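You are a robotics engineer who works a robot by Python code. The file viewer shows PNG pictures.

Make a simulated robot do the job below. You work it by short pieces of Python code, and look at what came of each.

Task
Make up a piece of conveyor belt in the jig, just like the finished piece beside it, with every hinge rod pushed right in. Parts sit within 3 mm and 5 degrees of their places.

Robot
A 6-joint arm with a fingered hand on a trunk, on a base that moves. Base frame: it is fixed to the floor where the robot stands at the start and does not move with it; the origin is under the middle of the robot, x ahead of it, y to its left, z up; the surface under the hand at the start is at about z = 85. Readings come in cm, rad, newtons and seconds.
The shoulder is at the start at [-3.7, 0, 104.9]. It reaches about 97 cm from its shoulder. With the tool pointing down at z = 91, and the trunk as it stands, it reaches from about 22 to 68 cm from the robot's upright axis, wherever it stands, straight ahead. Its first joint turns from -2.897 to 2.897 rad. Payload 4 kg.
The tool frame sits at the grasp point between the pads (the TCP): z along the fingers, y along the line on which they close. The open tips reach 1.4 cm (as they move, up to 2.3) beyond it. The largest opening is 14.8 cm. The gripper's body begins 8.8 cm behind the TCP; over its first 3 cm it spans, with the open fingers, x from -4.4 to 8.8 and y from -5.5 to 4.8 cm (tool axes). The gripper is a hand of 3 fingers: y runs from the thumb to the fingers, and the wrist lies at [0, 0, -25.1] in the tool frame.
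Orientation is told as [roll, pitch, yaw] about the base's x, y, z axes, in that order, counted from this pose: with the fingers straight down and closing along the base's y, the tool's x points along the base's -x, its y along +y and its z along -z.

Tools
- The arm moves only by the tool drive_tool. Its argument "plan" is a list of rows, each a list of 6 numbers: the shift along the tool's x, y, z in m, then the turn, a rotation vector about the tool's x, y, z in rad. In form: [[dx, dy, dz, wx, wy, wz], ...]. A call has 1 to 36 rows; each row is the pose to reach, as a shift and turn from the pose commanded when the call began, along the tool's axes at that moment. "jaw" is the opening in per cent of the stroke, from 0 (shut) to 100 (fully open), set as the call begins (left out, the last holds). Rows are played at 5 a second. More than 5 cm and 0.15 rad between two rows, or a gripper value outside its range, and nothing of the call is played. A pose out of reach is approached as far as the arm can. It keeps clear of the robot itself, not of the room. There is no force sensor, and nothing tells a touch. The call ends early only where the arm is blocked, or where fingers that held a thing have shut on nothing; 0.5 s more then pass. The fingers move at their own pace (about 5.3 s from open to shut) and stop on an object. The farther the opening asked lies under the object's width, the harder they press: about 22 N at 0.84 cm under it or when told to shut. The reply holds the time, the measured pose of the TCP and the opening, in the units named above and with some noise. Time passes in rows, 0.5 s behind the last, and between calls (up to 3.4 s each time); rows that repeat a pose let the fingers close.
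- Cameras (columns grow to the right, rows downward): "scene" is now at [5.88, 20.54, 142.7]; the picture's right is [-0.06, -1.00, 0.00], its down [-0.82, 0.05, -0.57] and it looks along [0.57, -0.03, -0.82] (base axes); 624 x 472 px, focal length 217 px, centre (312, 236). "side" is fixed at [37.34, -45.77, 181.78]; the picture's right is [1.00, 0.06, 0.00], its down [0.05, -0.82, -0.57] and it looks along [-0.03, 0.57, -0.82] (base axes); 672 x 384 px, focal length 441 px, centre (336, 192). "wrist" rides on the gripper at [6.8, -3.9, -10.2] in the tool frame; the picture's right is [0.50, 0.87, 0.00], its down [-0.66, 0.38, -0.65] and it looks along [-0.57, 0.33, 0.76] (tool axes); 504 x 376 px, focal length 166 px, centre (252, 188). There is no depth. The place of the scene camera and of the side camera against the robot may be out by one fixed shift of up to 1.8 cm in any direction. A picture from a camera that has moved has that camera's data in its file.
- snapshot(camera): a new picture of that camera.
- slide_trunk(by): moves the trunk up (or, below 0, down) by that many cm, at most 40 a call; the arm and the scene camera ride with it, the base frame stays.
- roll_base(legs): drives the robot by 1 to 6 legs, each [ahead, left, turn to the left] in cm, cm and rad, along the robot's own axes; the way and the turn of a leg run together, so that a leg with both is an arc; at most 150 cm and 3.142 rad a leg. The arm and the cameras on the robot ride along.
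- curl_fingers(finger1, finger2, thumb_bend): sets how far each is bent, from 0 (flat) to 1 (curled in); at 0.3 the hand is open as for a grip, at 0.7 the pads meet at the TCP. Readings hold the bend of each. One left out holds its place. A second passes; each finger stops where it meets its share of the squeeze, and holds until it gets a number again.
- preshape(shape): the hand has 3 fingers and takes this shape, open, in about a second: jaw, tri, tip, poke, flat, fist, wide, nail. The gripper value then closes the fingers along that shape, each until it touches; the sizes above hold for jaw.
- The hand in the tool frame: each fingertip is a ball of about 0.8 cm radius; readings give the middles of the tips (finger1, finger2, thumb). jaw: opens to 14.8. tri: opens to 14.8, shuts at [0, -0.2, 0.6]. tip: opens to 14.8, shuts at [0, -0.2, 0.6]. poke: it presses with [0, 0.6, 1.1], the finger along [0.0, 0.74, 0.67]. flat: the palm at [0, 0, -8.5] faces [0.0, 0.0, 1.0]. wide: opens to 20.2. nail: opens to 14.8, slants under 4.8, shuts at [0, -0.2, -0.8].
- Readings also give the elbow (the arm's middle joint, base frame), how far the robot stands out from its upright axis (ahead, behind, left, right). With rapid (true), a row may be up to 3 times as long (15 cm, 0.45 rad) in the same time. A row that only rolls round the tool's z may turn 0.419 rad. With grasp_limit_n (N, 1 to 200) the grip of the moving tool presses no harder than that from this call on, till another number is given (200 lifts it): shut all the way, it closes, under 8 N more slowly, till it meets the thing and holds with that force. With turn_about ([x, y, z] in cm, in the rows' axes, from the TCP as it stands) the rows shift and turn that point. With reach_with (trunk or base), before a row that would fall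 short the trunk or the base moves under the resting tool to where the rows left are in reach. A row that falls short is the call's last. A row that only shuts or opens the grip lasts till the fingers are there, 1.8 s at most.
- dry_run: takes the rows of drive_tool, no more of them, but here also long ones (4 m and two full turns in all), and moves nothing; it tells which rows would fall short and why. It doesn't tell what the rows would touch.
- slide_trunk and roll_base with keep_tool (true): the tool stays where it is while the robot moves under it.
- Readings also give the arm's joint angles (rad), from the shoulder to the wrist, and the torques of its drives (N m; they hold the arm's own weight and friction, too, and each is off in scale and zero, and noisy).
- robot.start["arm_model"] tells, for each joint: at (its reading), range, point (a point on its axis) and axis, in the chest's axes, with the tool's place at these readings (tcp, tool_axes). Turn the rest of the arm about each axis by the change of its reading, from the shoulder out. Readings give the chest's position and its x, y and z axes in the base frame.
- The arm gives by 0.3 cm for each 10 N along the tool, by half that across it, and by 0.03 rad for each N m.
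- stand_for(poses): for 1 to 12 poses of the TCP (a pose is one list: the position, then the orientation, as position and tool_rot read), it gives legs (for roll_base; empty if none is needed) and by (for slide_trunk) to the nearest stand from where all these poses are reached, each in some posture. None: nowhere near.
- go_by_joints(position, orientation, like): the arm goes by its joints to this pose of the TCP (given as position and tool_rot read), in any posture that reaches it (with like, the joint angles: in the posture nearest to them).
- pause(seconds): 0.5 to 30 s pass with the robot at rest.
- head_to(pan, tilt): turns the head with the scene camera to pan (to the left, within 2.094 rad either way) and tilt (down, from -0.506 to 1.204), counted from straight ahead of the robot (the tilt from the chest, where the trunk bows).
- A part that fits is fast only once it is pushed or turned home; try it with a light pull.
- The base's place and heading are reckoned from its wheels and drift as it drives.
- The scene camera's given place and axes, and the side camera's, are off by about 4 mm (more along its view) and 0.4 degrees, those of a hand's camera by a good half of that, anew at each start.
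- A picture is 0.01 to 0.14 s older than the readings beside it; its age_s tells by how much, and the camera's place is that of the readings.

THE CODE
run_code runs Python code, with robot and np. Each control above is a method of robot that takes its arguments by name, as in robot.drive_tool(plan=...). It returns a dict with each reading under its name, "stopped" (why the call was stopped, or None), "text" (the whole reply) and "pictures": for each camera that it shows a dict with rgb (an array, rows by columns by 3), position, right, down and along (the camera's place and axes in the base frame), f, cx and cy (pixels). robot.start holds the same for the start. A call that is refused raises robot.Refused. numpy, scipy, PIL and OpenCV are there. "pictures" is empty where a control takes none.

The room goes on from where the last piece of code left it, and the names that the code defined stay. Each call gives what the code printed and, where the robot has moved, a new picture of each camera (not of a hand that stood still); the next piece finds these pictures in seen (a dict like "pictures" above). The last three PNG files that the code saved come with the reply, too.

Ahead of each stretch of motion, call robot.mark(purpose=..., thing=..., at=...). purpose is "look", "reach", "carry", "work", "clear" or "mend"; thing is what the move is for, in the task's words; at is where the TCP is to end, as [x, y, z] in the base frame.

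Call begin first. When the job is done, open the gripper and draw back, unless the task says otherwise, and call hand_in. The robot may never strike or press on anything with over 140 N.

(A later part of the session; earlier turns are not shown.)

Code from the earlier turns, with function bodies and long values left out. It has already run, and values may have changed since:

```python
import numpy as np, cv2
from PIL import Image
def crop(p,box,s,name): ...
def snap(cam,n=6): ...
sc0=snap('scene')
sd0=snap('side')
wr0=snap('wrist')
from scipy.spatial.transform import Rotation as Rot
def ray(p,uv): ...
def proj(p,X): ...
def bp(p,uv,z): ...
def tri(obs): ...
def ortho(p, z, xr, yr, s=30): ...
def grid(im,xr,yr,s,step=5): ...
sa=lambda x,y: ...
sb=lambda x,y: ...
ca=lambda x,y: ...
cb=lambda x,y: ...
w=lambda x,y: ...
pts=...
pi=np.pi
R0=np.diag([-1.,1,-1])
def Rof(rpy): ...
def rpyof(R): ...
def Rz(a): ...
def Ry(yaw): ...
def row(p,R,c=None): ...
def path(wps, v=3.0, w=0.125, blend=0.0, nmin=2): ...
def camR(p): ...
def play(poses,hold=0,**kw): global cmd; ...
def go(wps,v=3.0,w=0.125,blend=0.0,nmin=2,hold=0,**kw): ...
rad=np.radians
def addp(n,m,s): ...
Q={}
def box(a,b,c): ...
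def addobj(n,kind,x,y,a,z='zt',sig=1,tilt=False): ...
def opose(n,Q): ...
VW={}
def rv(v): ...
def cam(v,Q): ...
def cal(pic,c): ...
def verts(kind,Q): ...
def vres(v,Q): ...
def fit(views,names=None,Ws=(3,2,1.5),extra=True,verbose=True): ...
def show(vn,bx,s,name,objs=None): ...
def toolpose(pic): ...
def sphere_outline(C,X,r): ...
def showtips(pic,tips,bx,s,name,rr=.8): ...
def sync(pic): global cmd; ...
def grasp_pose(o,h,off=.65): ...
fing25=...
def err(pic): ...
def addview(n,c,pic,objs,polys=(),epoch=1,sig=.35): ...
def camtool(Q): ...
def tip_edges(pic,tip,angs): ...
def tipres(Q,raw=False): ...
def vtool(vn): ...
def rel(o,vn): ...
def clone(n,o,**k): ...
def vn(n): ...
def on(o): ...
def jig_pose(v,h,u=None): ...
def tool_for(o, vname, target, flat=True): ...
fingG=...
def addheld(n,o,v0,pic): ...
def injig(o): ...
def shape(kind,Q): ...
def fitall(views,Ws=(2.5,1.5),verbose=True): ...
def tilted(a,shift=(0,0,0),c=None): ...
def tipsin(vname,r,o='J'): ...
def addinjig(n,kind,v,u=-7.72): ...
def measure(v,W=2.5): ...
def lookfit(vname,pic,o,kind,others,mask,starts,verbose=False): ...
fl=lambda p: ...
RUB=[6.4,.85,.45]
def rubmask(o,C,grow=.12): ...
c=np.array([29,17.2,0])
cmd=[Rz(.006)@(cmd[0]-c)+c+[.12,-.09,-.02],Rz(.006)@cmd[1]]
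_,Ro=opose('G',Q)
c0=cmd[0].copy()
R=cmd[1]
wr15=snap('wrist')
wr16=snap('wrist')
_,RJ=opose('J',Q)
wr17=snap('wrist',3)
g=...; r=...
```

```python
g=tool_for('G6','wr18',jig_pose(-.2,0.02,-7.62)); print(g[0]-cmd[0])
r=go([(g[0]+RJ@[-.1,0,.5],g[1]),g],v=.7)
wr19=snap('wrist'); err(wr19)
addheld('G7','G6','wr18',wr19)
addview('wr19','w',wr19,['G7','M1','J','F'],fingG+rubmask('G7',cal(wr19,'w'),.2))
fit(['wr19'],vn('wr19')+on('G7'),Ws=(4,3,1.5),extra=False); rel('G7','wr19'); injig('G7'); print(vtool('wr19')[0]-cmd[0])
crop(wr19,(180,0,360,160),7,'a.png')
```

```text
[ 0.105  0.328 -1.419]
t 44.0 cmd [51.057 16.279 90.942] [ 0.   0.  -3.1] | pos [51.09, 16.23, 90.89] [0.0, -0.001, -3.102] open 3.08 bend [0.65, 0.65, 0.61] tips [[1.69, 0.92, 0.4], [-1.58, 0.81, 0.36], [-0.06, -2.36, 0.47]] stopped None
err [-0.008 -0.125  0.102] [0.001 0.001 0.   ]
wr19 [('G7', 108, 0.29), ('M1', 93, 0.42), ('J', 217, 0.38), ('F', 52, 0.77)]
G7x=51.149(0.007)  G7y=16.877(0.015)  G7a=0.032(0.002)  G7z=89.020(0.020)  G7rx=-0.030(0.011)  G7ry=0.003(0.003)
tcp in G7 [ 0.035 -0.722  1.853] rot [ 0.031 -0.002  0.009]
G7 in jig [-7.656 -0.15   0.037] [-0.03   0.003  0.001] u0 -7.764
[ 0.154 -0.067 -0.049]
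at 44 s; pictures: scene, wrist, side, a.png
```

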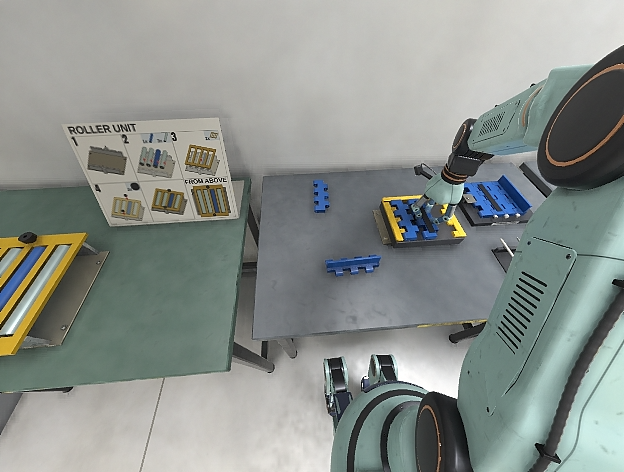

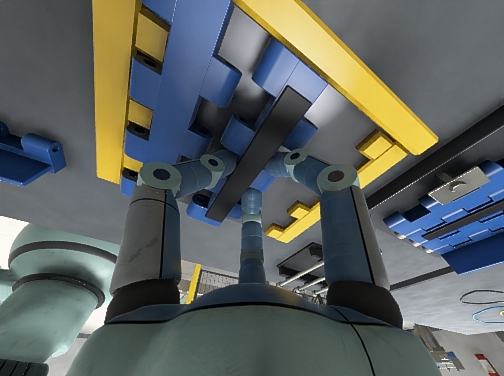

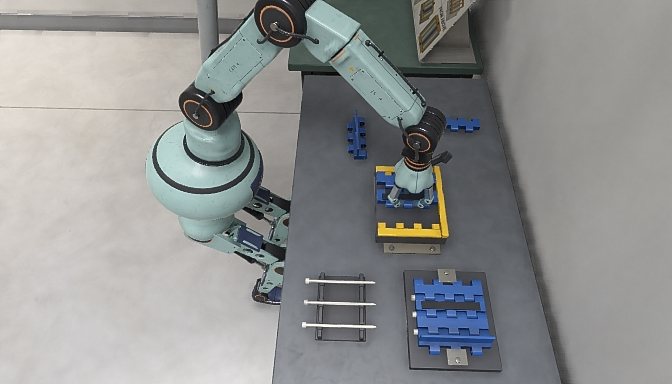

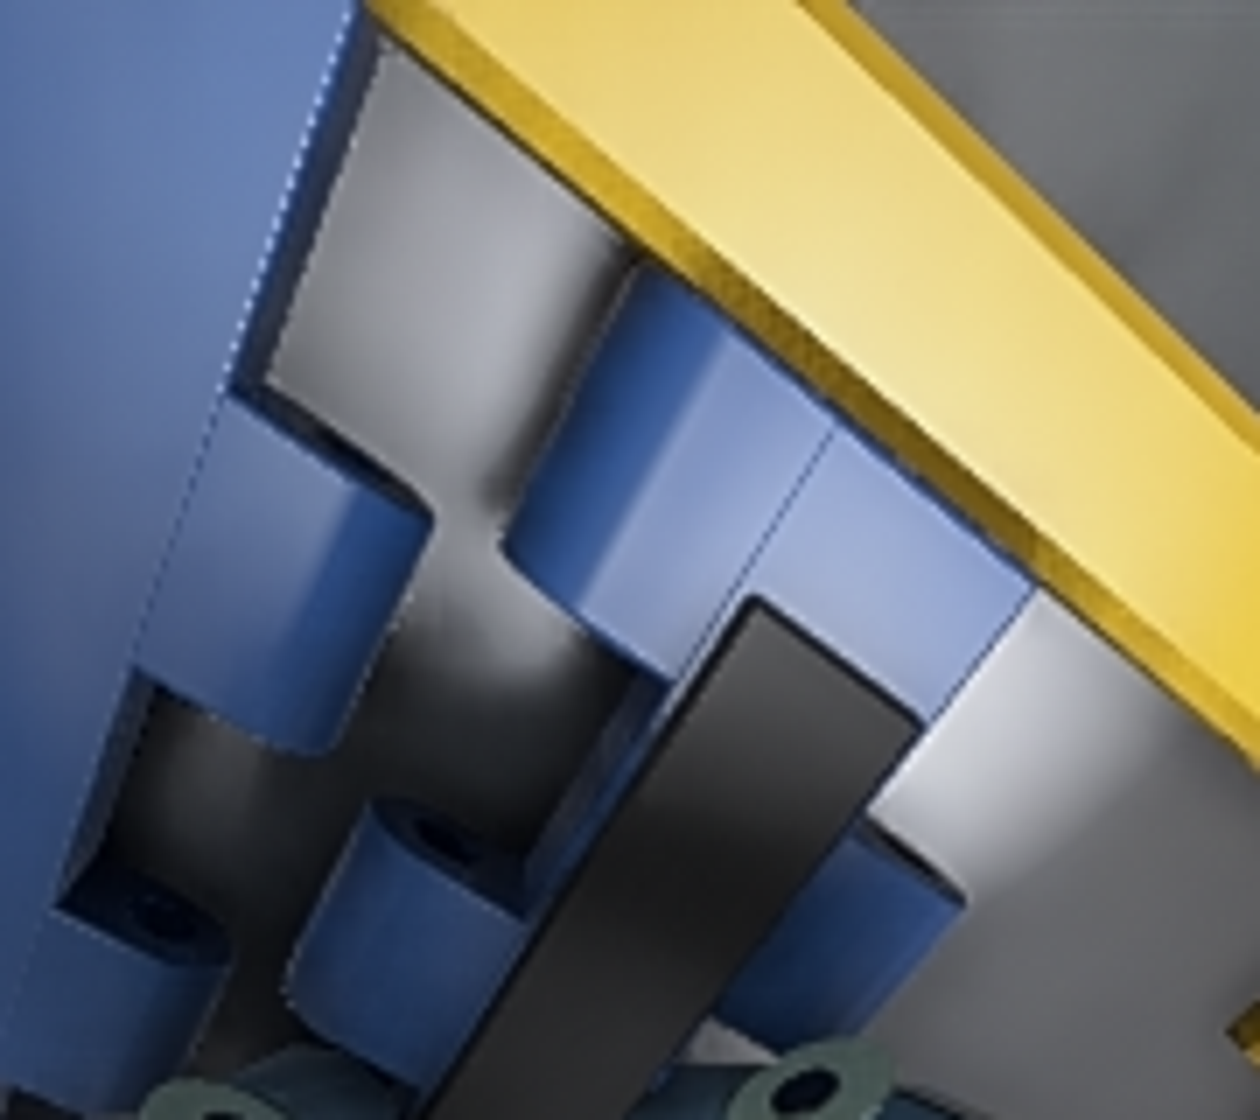

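```python
def pushpose(v,h,u=-7.63,th=rad(15),rr=5.0,corr=(-.12,.05,.03)):
    t,_=jig_pose(v,h,u); R=Rot.from_rotvec(RJ[:,0]*th).as_matrix()@RJ@Rz(pi-.001)@R0
    return t-R@[0,rr/2,.58]+corr,R
robot.mark(purpose='clear',thing='rubber-topped belt module',at=fl(cmd[0]+[0,0,1.7]))
r=play([(cmd[0]+d,cmd[1]) for d in ([0,0,0],[0,0,.1],[0,0,.7],[0,0,1.7])],jaw=27)
robot.mark(purpose='reach',thing='rubber-topped belt module',at=fl(pushpose(-4.3,1.15)[0]))
r=go([pushpose(-4.3,3.1),pushpose(-4.3,1.15)],v=.8,w=.07,blend=.8,jaw=57)
wr20=snap('wrist'); err(wr20)
```

```text
t 45.9 cmd [51.057 16.279 92.642] [ 0.   0.  -3.1] | pos [51.13, 16.29, 92.73] [0.0, -0.001, -3.102] open 4.05 bend [0.6, 0.6, 0.59] tips [[2.42, 1.36, 0.65], [-2.45, 1.38, 0.61], [0.07, -2.72, 0.66]] stopped None
t 48.2 cmd [51.116 15.044 91.37 ] [-0.262 -0.    -3.111] | pos [51.1, 15.11, 91.35] [-0.264, -0.003, -3.107] open 8.39 bend [0.47, 0.47, 0.47] tips [[4.36, 2.49, 0.61], [-4.31, 2.39, 0.63], [-0.04, -4.92, 0.62]] stopped None
err [0.143 0.211 0.106] [0.002 0.002 0.004]
at 48 s; pictures: scene, wrist, side
```

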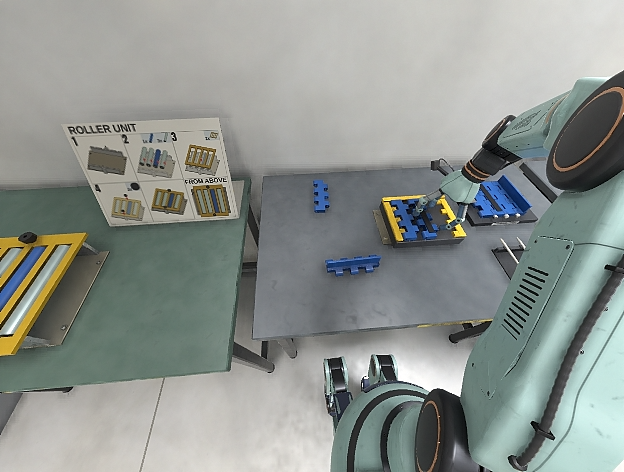

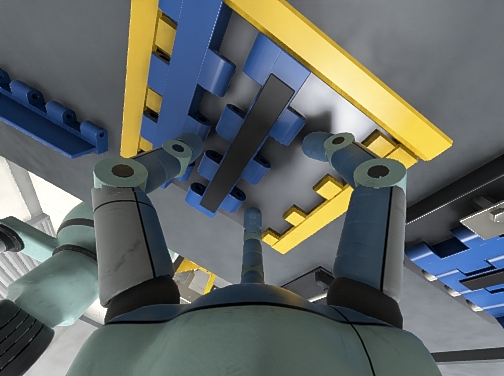

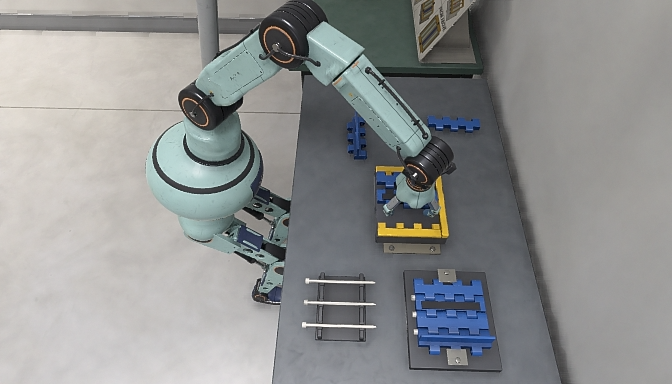

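```python
fing57=[[(90,158),(135,152),(160,140),(186,129),(206,138),(205,160),(182,180),(152,198),(170,260),(184,300),(98,320)],[(241,203),(265,203),(268,290),(238,290)],[(298,130),(352,129),(375,155),(410,160),(408,320),(322,300),(345,198),(322,168),(299,156)]]
clone('G8','G7',z='Jz')
addview('wr20','w',wr20,['G8','M1','J','F'],fing57+rubmask('G8',cal(wr20,'w'),.2))
fit(['wr20'],vn('wr20')+on('G8')+on('M1'),Ws=(4,3,1.5),extra=False); injig('G8'); injig('M1'); tipsin('wr20',r,'G8'); rel('J','wr20')
show('wr20',(120,0,440,260),4,'a.png')
```

```text
wr20 [('G8', 152, 0.21), ('M1', 99, 0.42), ('J', 227, 0.42), ('F', 105, 0.48)]
G8x=51.156(0.008)  G8y=16.993(0.013)  G8a=0.033(0.002)  M1x=50.989(0.012)  M1y=22.816(0.012)  M1a=0.033(0.002)
G8 in jig [-7.645 -0.034  0.   ] [0.    0.    0.001] u0 -7.764
M1 in jig [-7.63   5.791  0.   ] [0.    0.    0.002] u0 -7.764
tips in G8 [[ 4.46  -4.117  1.196]
 [-4.21  -4.037  1.224]
 [ 0.047  3.03   3.121]]
tcp in J [-7.545 -1.916  2.442] rot [0.263 0.003 0.004]
at 48 s; pictures: a.png
```

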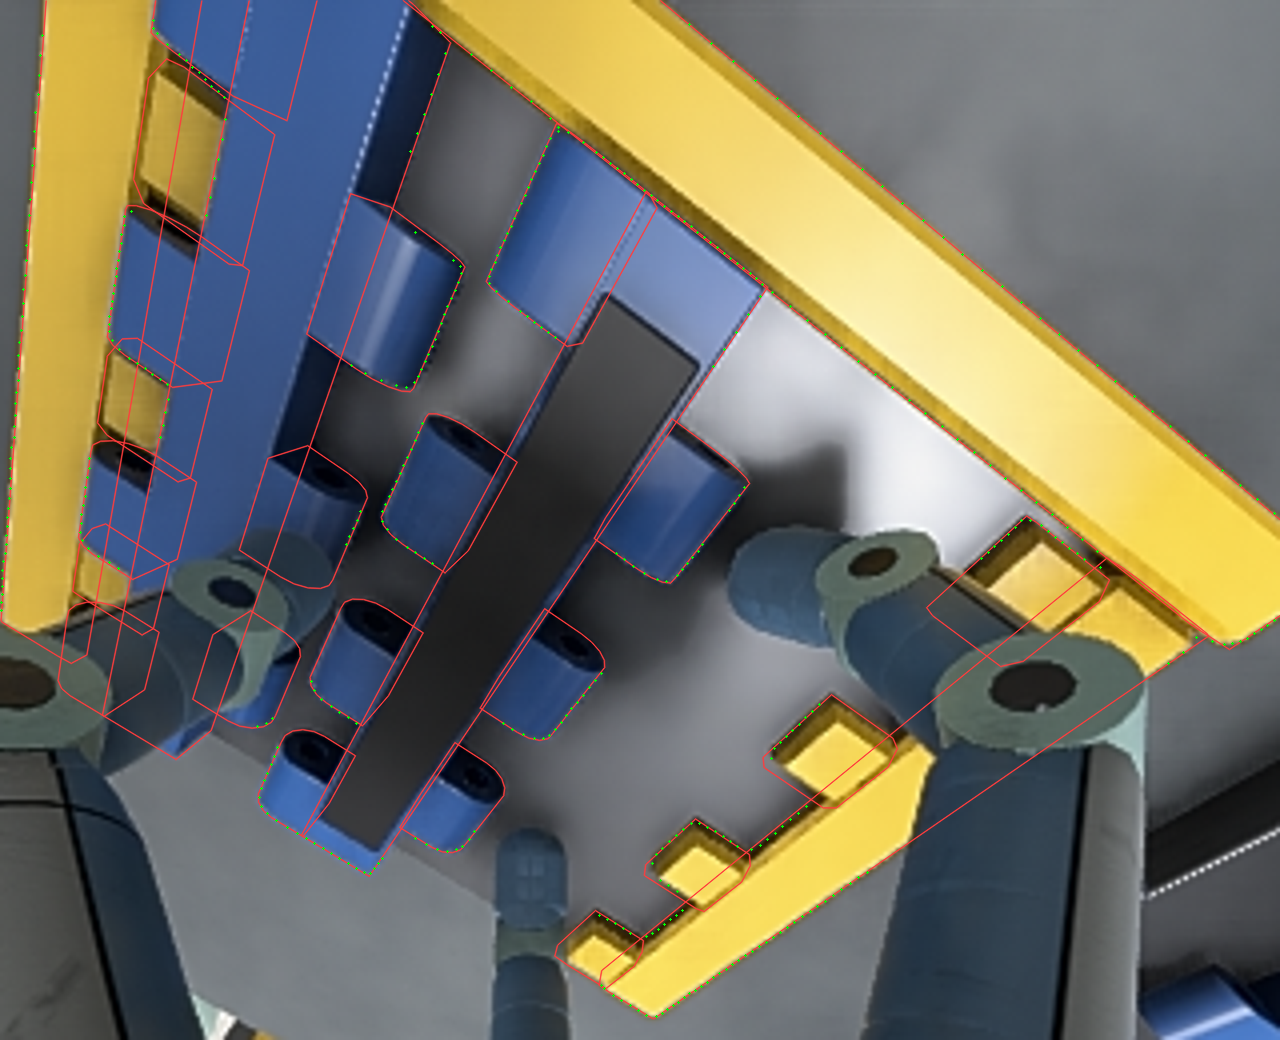

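```python
def face(vname,o,u,vr=(-3,3),hr=(-.3,1.9),s=100,gain=3):
    C=cam(VW[vname],Q); t,R=opose(o,Q)
    vs=vr[1]-(np.arange(int((vr[1]-vr[0])*s))+.5)/s; hs=hr[1]-(np.arange(int(round((hr[1]-hr[0])*s)))+.5)/s
    V,H=np.meshgrid(vs,hs); X=np.stack([np.full_like(V,u),V,H],-1)@R.T+t; uv=proj(C,X).astype(np.float32)-.5
    im=np.clip(cv2.remap(np.float32(C['rgb']),uv[...,0],uv[...,1],cv2.INTER_CUBIC)*gain,0,255).astype(np.uint8)
    for sg in (1,-1):
        c=(int((vr[1]-sg*1.93)*s),int((hr[1]-.75)*s)); cv2.circle(im,c,int(.4*s),(255,0,0),1); cv2.circle(im,c,int(.75*s),(255,0,0),1)
    return im
q=Q['q'];k=Q['kw']/2
ims=[face('wr3','A2',Q['hl']),face('wr3','A2',q+k,gain=5),face('wr20','G8',-q+k,gain=5),face('wr20','G8',k,gain=5),face('wr20','G8',-2*q+k,gain=5),face('wr20','G8',-3*q+k,gain=5),face('wr7','A5',-3*q+k,gain=4),face('wr7','A5',q+k,gain=4)]
Image.fromarray(np.concatenate([np.concatenate(ims[:4]),np.concatenate(ims[4:])],1)).save('a.png')
cs,cc,cw=cam(VW['sd1'],Q),cam(VW['sc0'],Q),cam(VW['wr0'],Q)
mp={id(sd0):cs,id(sc0):cc,id(wr0):cw}
PT={}
for kk,o in pts.items():
    PT[kk],e=tri([(mp[id(p)],uv) for p,uv in o]); print(kk,PT[kk],e)
print(np.linalg.norm(PT['fh1']-PT['fh3'])/2)
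```

```text
rod1tip [43.524 -5.188 87.596] [array([-0.3,  0.1]), array([ 0. , -0.2]), array([0.4, 0.1])]
rod2tip [ 43.659 -10.309  87.73 ] [array([-0.2,  0.1]), array([0.1, 0.1]), array([0.2, 0.5])]
rod3tip [ 43.817 -15.296  87.645] [array([-0.2,  0.1]), array([-0.1, -0.1])]
rod1head [28.017 -5.655 87.804] [array([ 0.5, -0.2]), array([0.3, 0.4])]
rod2head [ 28.163 -10.755  87.76 ] [array([ 0., -0.]), array([0., 0.])]
rod3head [ 28.284 -15.774  87.728] [array([ 0.1, -0. ]), array([0.1, 0.1])]
fh1 [51.925 -8.146 87.631] [array([ 0.1, -0. ]), array([0.2, 0.5]), array([0. , 0.8])]
fh2 [ 52.031 -11.94   87.581] [array([-0.1,  0.1]), array([0.1, 0.3]), array([-0. ,  0.8])]
fh3 [ 52.188 -15.796  87.519] [array([-0.2,  0. ]), array([ 0.2, -0.1]), array([0.8, 0.4])]
A_c1 [29.576  9.633 86.817] [array([-0.9,  0.5]), array([-0.5, -0.5]), array([-0.1,  0.6])]
A_c2 [30.354 24.65  86.365] [array([-0.1,  0. ]), array([0. , 0.2]), array([-0.1,  0.3])]
jig_far_left [59.959 27.952 89.916] [array([-0. ,  0.1]), array([0. , 0.1])]
jig_near_left [43.142 27.201 89.408] [array([-0.3,  0.4]), array([0.2, 0.5])]
jig_far_right [60.523  6.766 90.15 ] [array([-0.3,  0.3]), array([-0.2, -0.2])]
plate_nl [50.293 -1.018 86.305] [array([-0. , -0.1]), array([0.4, 0.1]), array([0.5, 0.4])]
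3.8278893049259115
at 48 s; pictures: a.png
```

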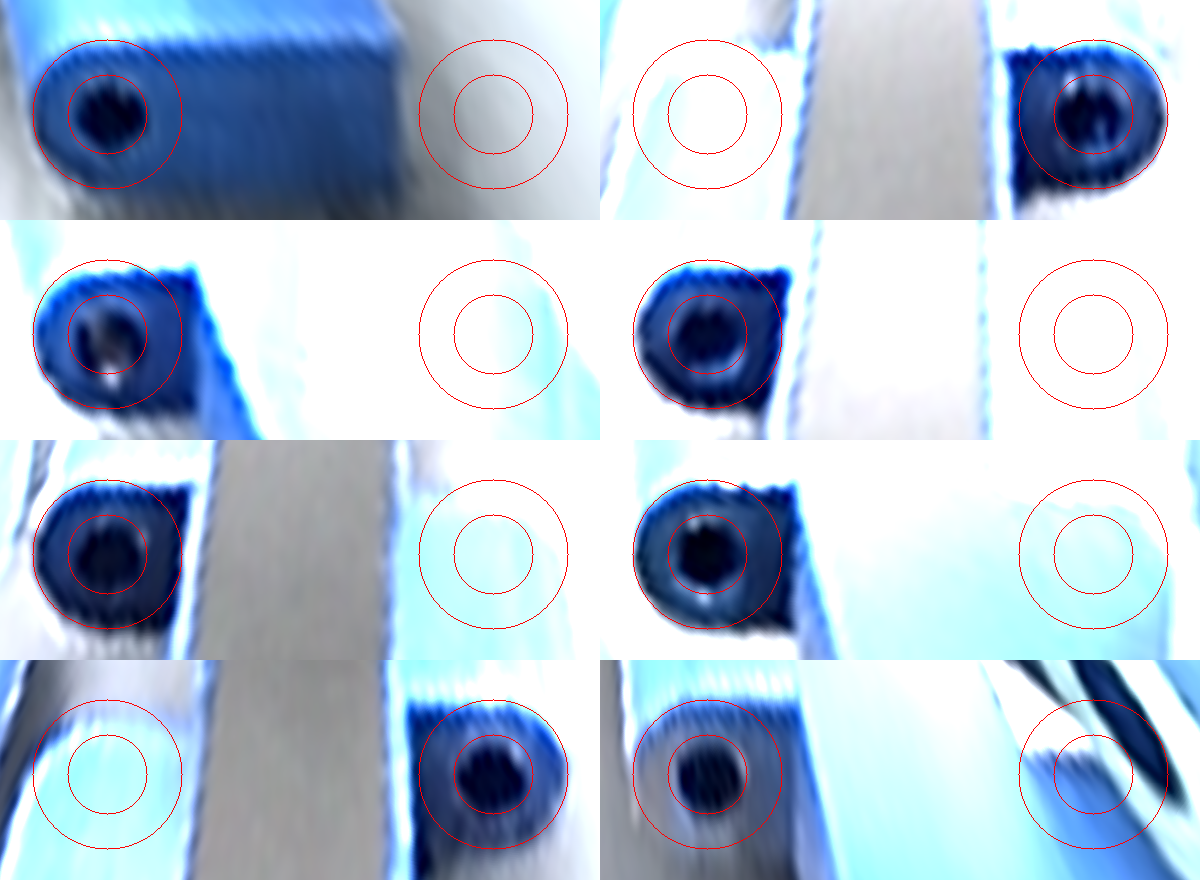

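```python
robot.mark(purpose='work',thing='rubber-topped belt module',at=fl(cmd[0]+RJ@[0,2.65,-.1]))
c0=cmd[0].copy(); R=cmd[1]
r=play([(c0+RJ@np.array(d),R) for d in ([0,.4,-.1],[0,.8,-.1],[0.01,1.2,-.1],[0.02,1.5,-.1])])
wr21=snap('wrist',4); err(wr21)
addinjig('G9','p',.8,-7.63)
addview('wr21','w',wr21,['G9','M1','J','F'],fing57+rubmask('G9',cal(wr21,'w'),.25))
fit(['wr21'],vn('wr21')+on('G9')+on('M1'),Ws=(5,3,1.5),extra=False); injig('G9'); injig('M1'); tipsin('wr21',r,'G9'); rel('J','wr21')
show('wr21',(120,0,440,260),4,'a.png')
```

```text
t 49.3 cmd [51.089 16.543 91.27 ] [-0.262 -0.    -3.111] | pos [51.1, 16.58, 91.21] [-0.264, -0.003, -3.107] open 8.39 bend [0.47, 0.47, 0.47] tips [[4.36, 2.49, 0.61], [-4.31, 2.39, 0.63], [-0.04, -4.92, 0.62]] stopped None
err [ 0.084  0.032 -0.006] [0.001 0.002 0.004]
wr21 [('G9', 129, 0.16), ('M1', 113, 0.31), ('J', 231, 0.39), ('F', 90, 0.36)]
G9x=51.163(0.007)  G9y=17.719(0.013)  G9a=0.040(0.002)  M1x=51.005(0.010)  M1y=22.823(0.012)  M1a=0.031(0.002)
G9 in jig [-7.615  0.691  0.   ] [0.    0.    0.009] u0 -7.764
M1 in jig [-7.614  5.797  0.   ] [ 0.     0.    -0.001] u0 -7.764
tips in G9 [[ 4.42  -3.478  1.05 ]
 [-4.249 -3.327  1.073]
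 [ 0.064  3.706  2.968]]
tcp in J [-7.53  -0.515  2.292] rot [0.262 0.002 0.003]
at 49 s; pictures: scene, wrist, side, a.png
```

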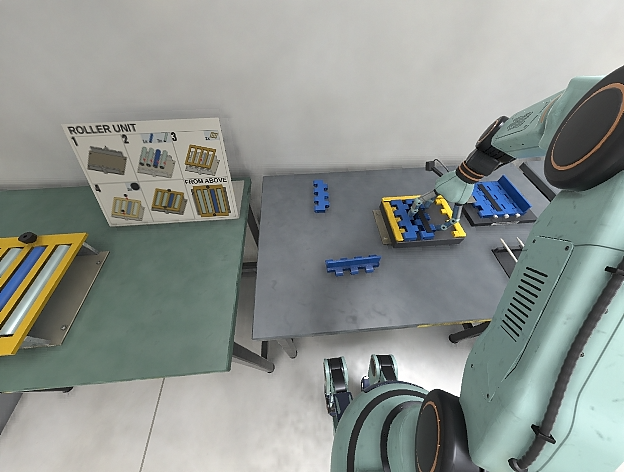

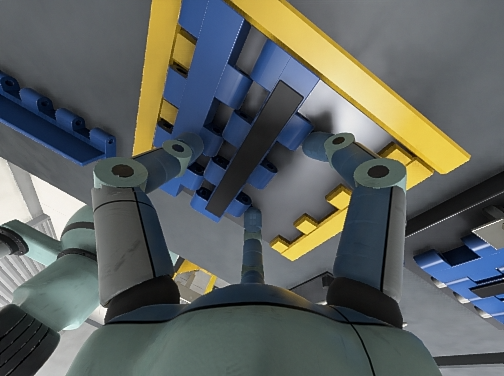

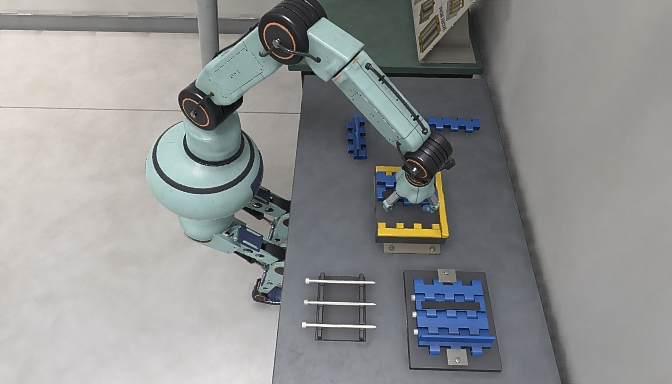

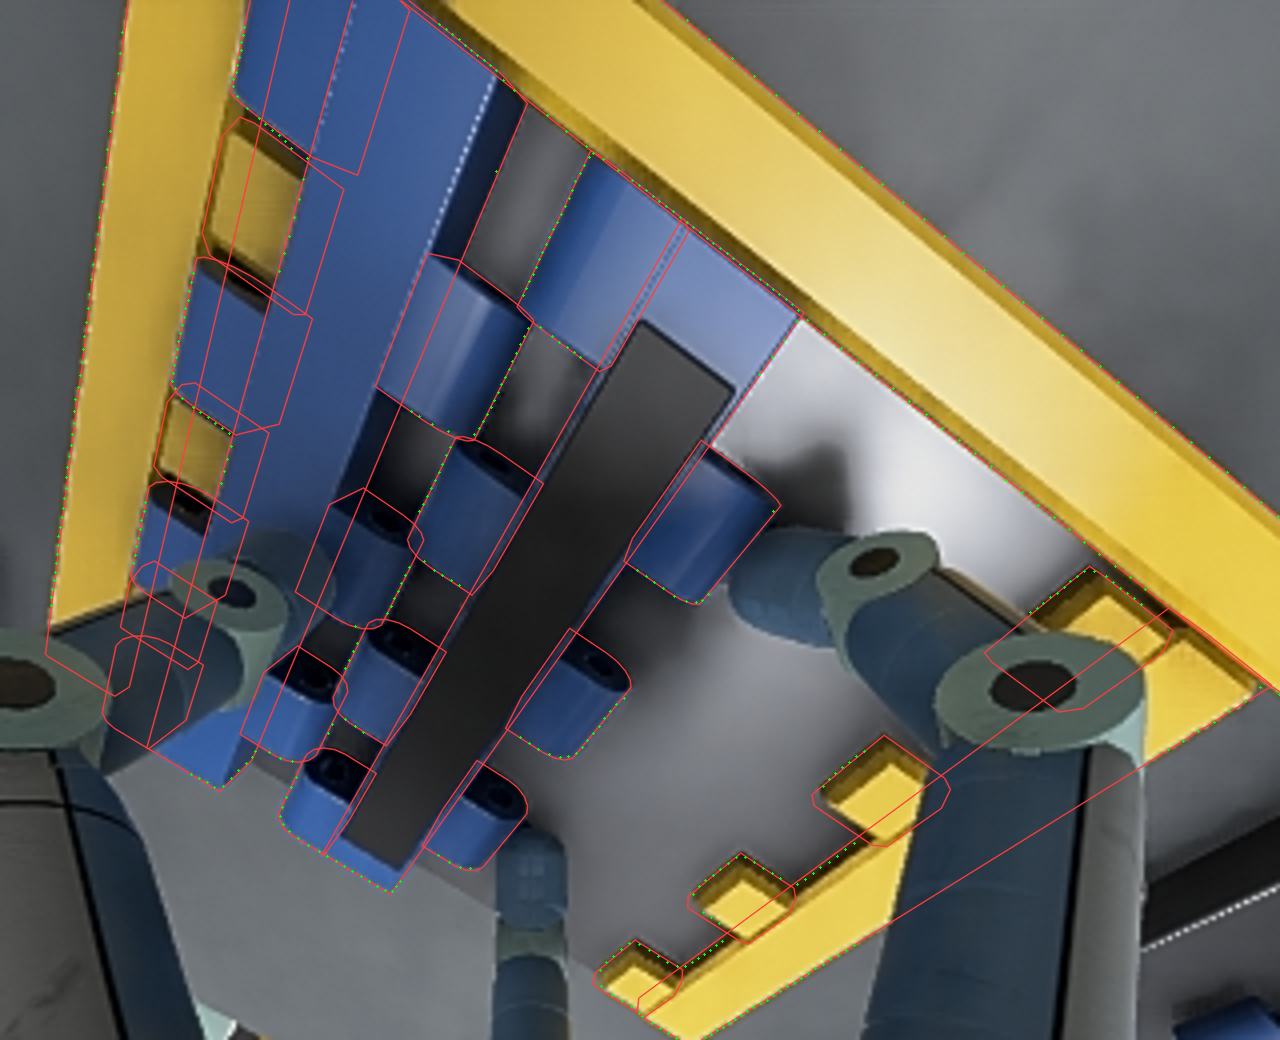

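```python
c0=cmd[0].copy(); R=Rz(-.008)@cmd[1]
r=play([(c0+RJ@np.array(d),R) for d in ([0.02,.45,0],[0.02,.9,0],[0.02,1.17,0],[0.02,1.29,0])])
wr22=snap('wrist',4); err(wr22)
addinjig('M2','p',1.98,-7.63)
addview('wr22','w',wr22,['M2','M1','J','F'],fing57+rubmask('M2',cal(wr22,'w'),.25))
fit(['wr22'],vn('wr22')+on('M2')+on('M1'),Ws=(5,3,1.5),extra=False); injig('M2'); injig('M1'); tipsin('wr22',r,'M2'); rel('J','wr22')
show('wr22',(120,0,440,260),4,'a.png'); pushG=[cmd[0].copy(),cmd[1].copy()]
```

```text
t 50.4 cmd [51.069 17.833 91.27 ] [-0.262 -0.    -3.119] | pos [51.11, 17.79, 91.15] [-0.262, -0.003, -3.114] open 8.39 bend [0.47, 0.47, 0.47] tips [[4.36, 2.49, 0.61], [-4.31, 2.39, 0.63], [-0.04, -4.92, 0.62]] stopped None
err [-0.061  0.021  0.171] [-0.001 -0.     0.005]
wr22 [('M2', 79, 0.16), ('M1', 90, 0.27), ('J', 175, 0.45), ('F', 94, 0.29)]
M2x=51.119(0.008)  M2y=19.047(0.013)  M2a=0.034(0.002)  M1x=50.993(0.009)  M1y=22.831(0.016)  M1a=0.032(0.003)
M2 in jig [-7.618  2.019  0.   ] [0.    0.    0.003] u0 -7.764
M1 in jig [-7.626  5.806  0.   ] [0.    0.    0.001] u0 -7.764
tips in M2 [[ 4.426 -3.472  1.046]
 [-4.242 -3.302  1.056]
 [ 0.084  3.724  2.951]]
tcp in J [-7.53  0.83  2.28] rot [ 0.261 -0.    -0.005]
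at 50 s; pictures: scene, wrist, side, a.png
```

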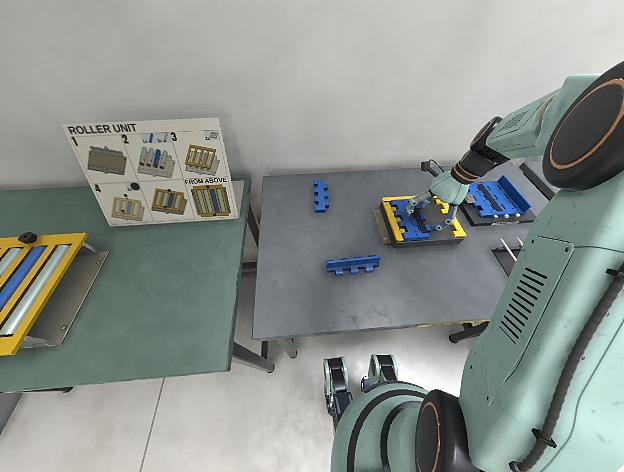

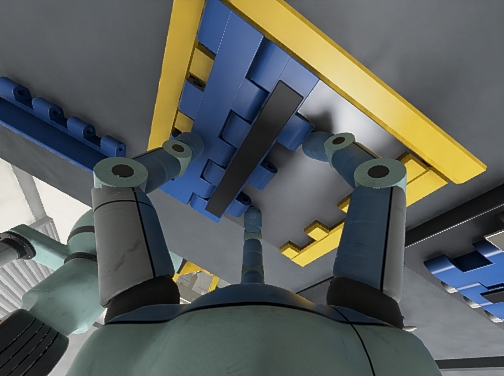

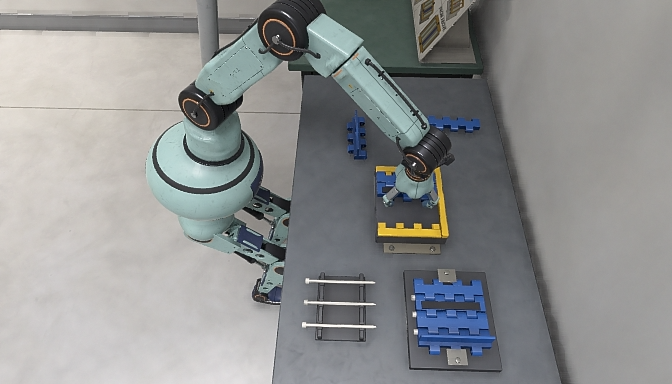

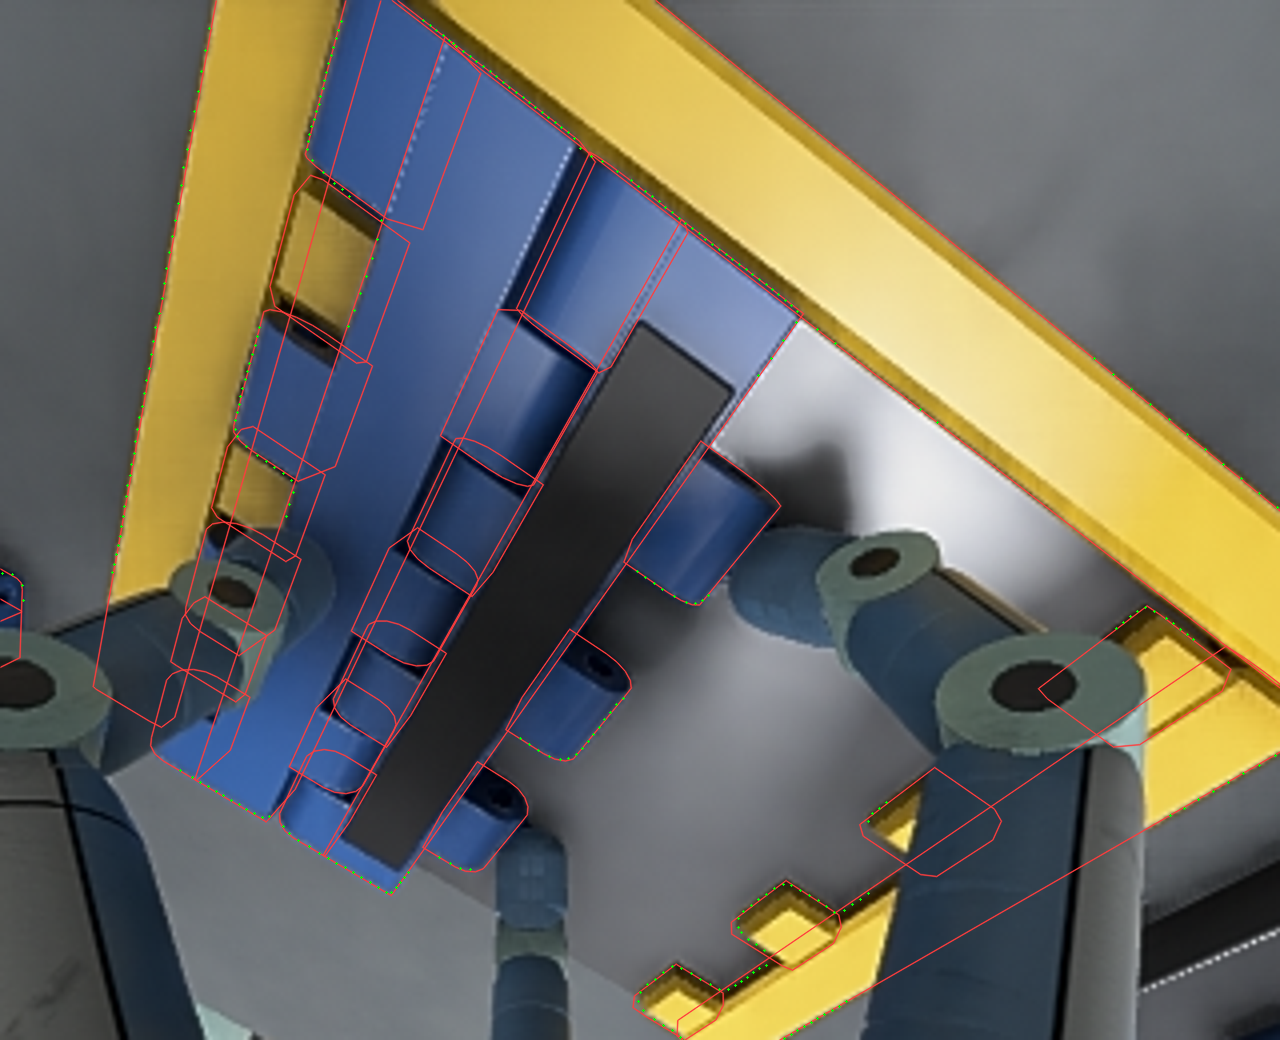

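```python
robot.mark(purpose='clear',thing='rubber-topped belt module',at=fl(cmd[0]+[0,-.4,2.2]))
r=play([(cmd[0]+d,cmd[1]) for d in ([0,-.35,.3],[0,-.45,1.2],[0,-.4,2.2])])
g=grasp_pose('B',3.5,off=.75)
robot.mark(purpose='reach',thing='second plain belt module',at=fl(g[0]-[0,0,1.85]))
r=go([(cmd[0]+[6,13,.4],Rz(.01)@g[1]),(g[0]+[-1.2,-2.5,2.0],g[1]),g],v=3.0,blend=.7,jaw=25)
wr23=snap('wrist'); err(wr23)
clone('B2','B')
addview('wr23','w',wr23,['B2','J','F'],fing25)
fit(['wr23'],vn('wr23')+on('B2'),Ws=(4,3,1.5),extra=False); rel('B2','wr23'); tipsin('wr23',r,'B2'); print(vtool('wr23')[0]-cmd[0])
```

```text
t 51.4 cmd [51.069 17.433 93.47 ] [-0.262 -0.    -3.119] | pos [51.03, 17.46, 93.52] [-0.264, -0.003, -3.114] open 8.39 bend [0.47, 0.47, 0.47] tips [[4.36, 2.49, 0.61], [-4.31, 2.39, 0.63], [-0.04, -4.92, 0.62]] stopped None
t 54.6 cmd [66.417 46.894 88.519] [0.   0.   3.12] | pos [66.39, 46.88, 88.43] [0.004, -0.004, 3.124] open 3.79 bend [0.61, 0.6, 0.6] tips [[2.28, 1.28, 0.55], [-2.28, 1.29, 0.53], [-0.01, -2.57, 0.58]] stopped None
err [ 0.046  0.038 -0.079] [-0.002  0.006  0.004]
wr23 [('B2', 141, 0.2), ('J', 51, 0.39), ('F', 5, 0.77)]
B2x=66.390(0.043)  B2y=47.577(0.043)  B2a=-0.023(0.002)
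tcp in B2 [ 0.15  -0.711  3.462] rot [-0.004  0.005  0.006]
tips in B2 [[ 2.435 -1.978  2.904]
 [-2.125 -2.017  2.949]
 [ 0.12   1.857  2.872]]
[ 0.107 -0.031 -0.038]
at 55 s; pictures: scene, wrist, side
```

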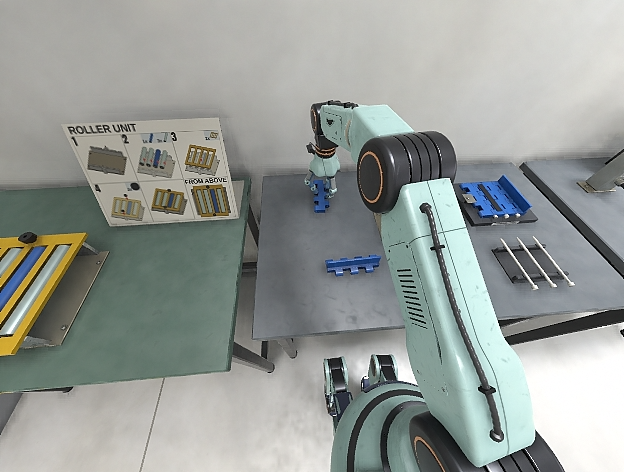

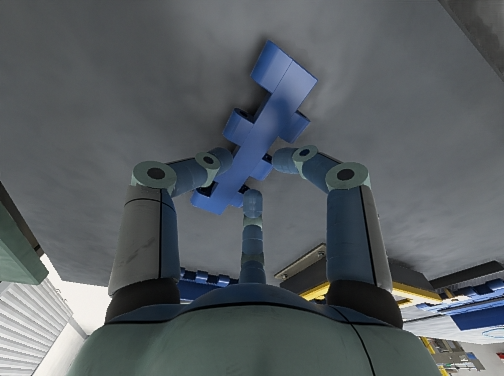

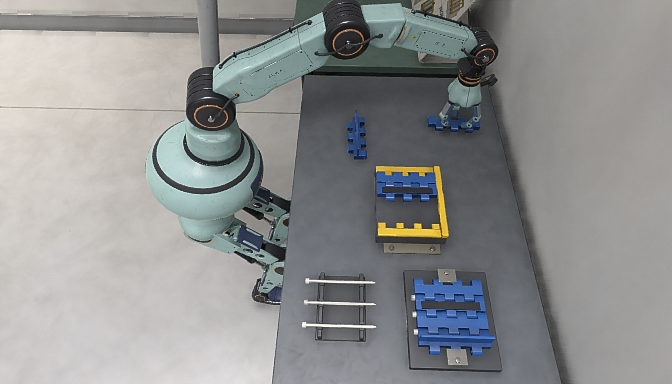

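```python
_,Ro=opose('B2',Q); c0=cmd[0].copy(); R=cmd[1]
r=play([(c0+Ro@np.array(d),R) for d in ([-.11,.05,-.3],[-.11,.06,-.85],[-.11,.06,-1.4],[-.11,.06,-1.8])])
wr24=snap('wrist',3); clone('B3','B2'); addview('wr24','w',wr24,['B3','J'],fing25+fingG)
fit(['wr24'],vn('wr24')+on('B3'),Ws=(4,3,1.5),extra=False); rel('B3','wr24')
if any(m[0]=='B3' and len(m[2])>80 for m in VW['wr24']['meas']):
    r=play([(cmd[0]+Ro@[0,.03,0],cmd[1])],hold=2,jaw=12,grasp_limit_n=14)
    wr25=snap('wrist'); err(wr25)
    clone('B4','B3',z=Q['zt'],tilt=True); addview('wr25','w',wr25,['B4','J'],fingG)
    fit(['wr25'],vn('wr25')+on('B4'),Ws=(4,3,1.5),extra=False); rel('B4','wr25'); tipsin('wr25',r,'B4')
```

```text
t 55.9 cmd [66.308 46.956 86.719] [0.   0.   3.12] | pos [66.18, 46.88, 86.91] [0.004, -0.002, 3.124] open 3.75 bend [0.61, 0.61, 0.6] tips [[2.17, 1.27, 0.57], [-2.13, 1.27, 0.57], [-0.01, -2.57, 0.58]] stopped None
wr24 [('B3', 118, 0.23), ('J', 47, 0.42)]
B3x=66.381(0.044)  B3y=47.557(0.055)  B3a=-0.029(0.002)
tcp in B3 [ 0.028 -0.635  1.9  ] rot [-0.004  0.001  0.012]
t 57.2 cmd [66.309 46.986 86.719] [0.   0.   3.12] | pos [66.2, 46.96, 86.96] [0.004, -0.004, 3.124] open 2.54 bend [0.64, 0.64, 0.63] tips [[1.58, 1.08, 0.62], [-1.59, 1.03, 0.51], [0.01, -2.18, 0.56]] stopped None
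err [ 0.071 -0.02   0.145] [-0.003  0.003  0.004]
wr25 [('B4', 122, 0.22), ('J', 47, 0.31)]
B4x=66.383(0.046)  B4y=47.476(0.065)  B4a=-0.022(0.002)  B4z=85.104(0.039)  B4rx=-0.023(0.010)  B4ry=-0.004(0.003)
tcp in B4 [ 0.045 -0.541  1.715] rot [0.019 0.007 0.004]
tips in B4 [[ 1.626 -1.602  1.064]
 [-1.544 -1.568  1.196]
 [ 0.042  1.649  1.197]]
at 57 s; pictures: scene, wrist, side
```

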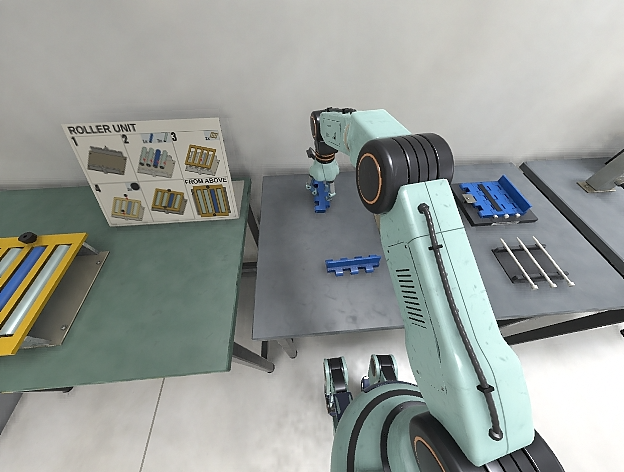

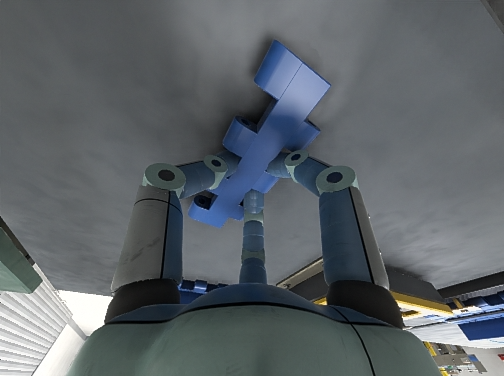

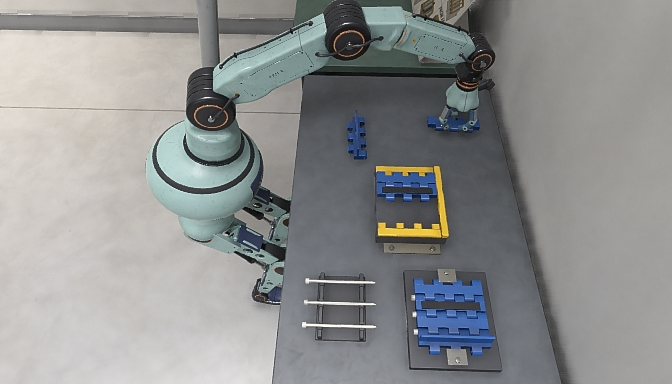

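```python
g=tool_for('B4','wr25',jig_pose(-3.75,2.0,-7.82))
robot.mark(purpose='carry',thing='second plain belt module',at=fl(g[0]-[0,0,1.9]))
r=go([(cmd[0]+[0,0,1.8],cmd[1]),(cmd[0]+[-3.5,-7,7.3],g[1]),(g[0]+[.4,1.2,1.5],g[1]),g],v=2.7,blend=.8)
wr26=snap('wrist'); err(wr26)
addheld('B5','B4','wr25',wr26)
addview('wr26','w',wr26,['B5','M1','M2','J','F'],fingG+rubmask('M2',cal(wr26,'w'),.25))
fit(['wr26'],vn('wr26')+on('B5'),Ws=(4,3,1.5),extra=False); fit(['wr26'],vn('wr26')+on('B5')+on('M2'),Ws=(1.5,),extra=False); rel('B5','wr26'); injig('B5'); injig('M2'); print(vtool('wr26')[0]-cmd[0])
show('wr26',(80,0,440,260),4,'a.png')
```

```text
t 61.2 cmd [51.049 12.786 92.598] [ 0.    0.   -3.11] | pos [51.08, 12.77, 92.64] [-0.001, -0.004, -3.11] open 2.61 bend [0.64, 0.65, 0.63] tips [[1.7, 0.85, 0.5], [-1.61, 0.89, 0.51], [-0.01, -2.24, 0.6]] stopped None
err [ 0.002 -0.007  0.088] [0.    0.004 0.001]
wr26 [('B5', 117, 0.23), ('M1', 88, 0.36), ('M2', 31, 0.46), ('J', 158, 0.44), ('F', 44, 0.68)]
B5x=51.161(0.007)  B5y=13.356(0.015)  B5a=0.023(0.002)  B5z=90.882(0.020)  B5rx=-0.049(0.011)  B5ry=-0.012(0.003)
wr26 [('B5', 117, 0.23), ('M1', 87, 0.29), ('M2', 31, 0.22), ('J', 158, 0.36), ('F', 42, 0.66)]
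B5x=51.164(0.008)  B5y=13.378(0.015)  B5a=0.023(0.002)  B5z=90.875(0.020)  B5rx=-0.049(0.011)  B5ry=-0.011(0.003)  M2x=51.107(0.011)  M2y=19.010(0.032)  M2a=0.052(0.006)
tcp in B5 [ 0.058 -0.695  1.699] rot [0.049 0.016 0.009]
B5 in jig [-7.75  -3.648  1.892] [-0.049 -0.011 -0.008] u0 -7.764
M2 in jig [-7.631  1.983  0.   ] [0.   0.   0.02] u0 -7.764
[ 0.168 -0.018  0.009]
at 61 s; pictures: scene, wrist, side, a.png
```

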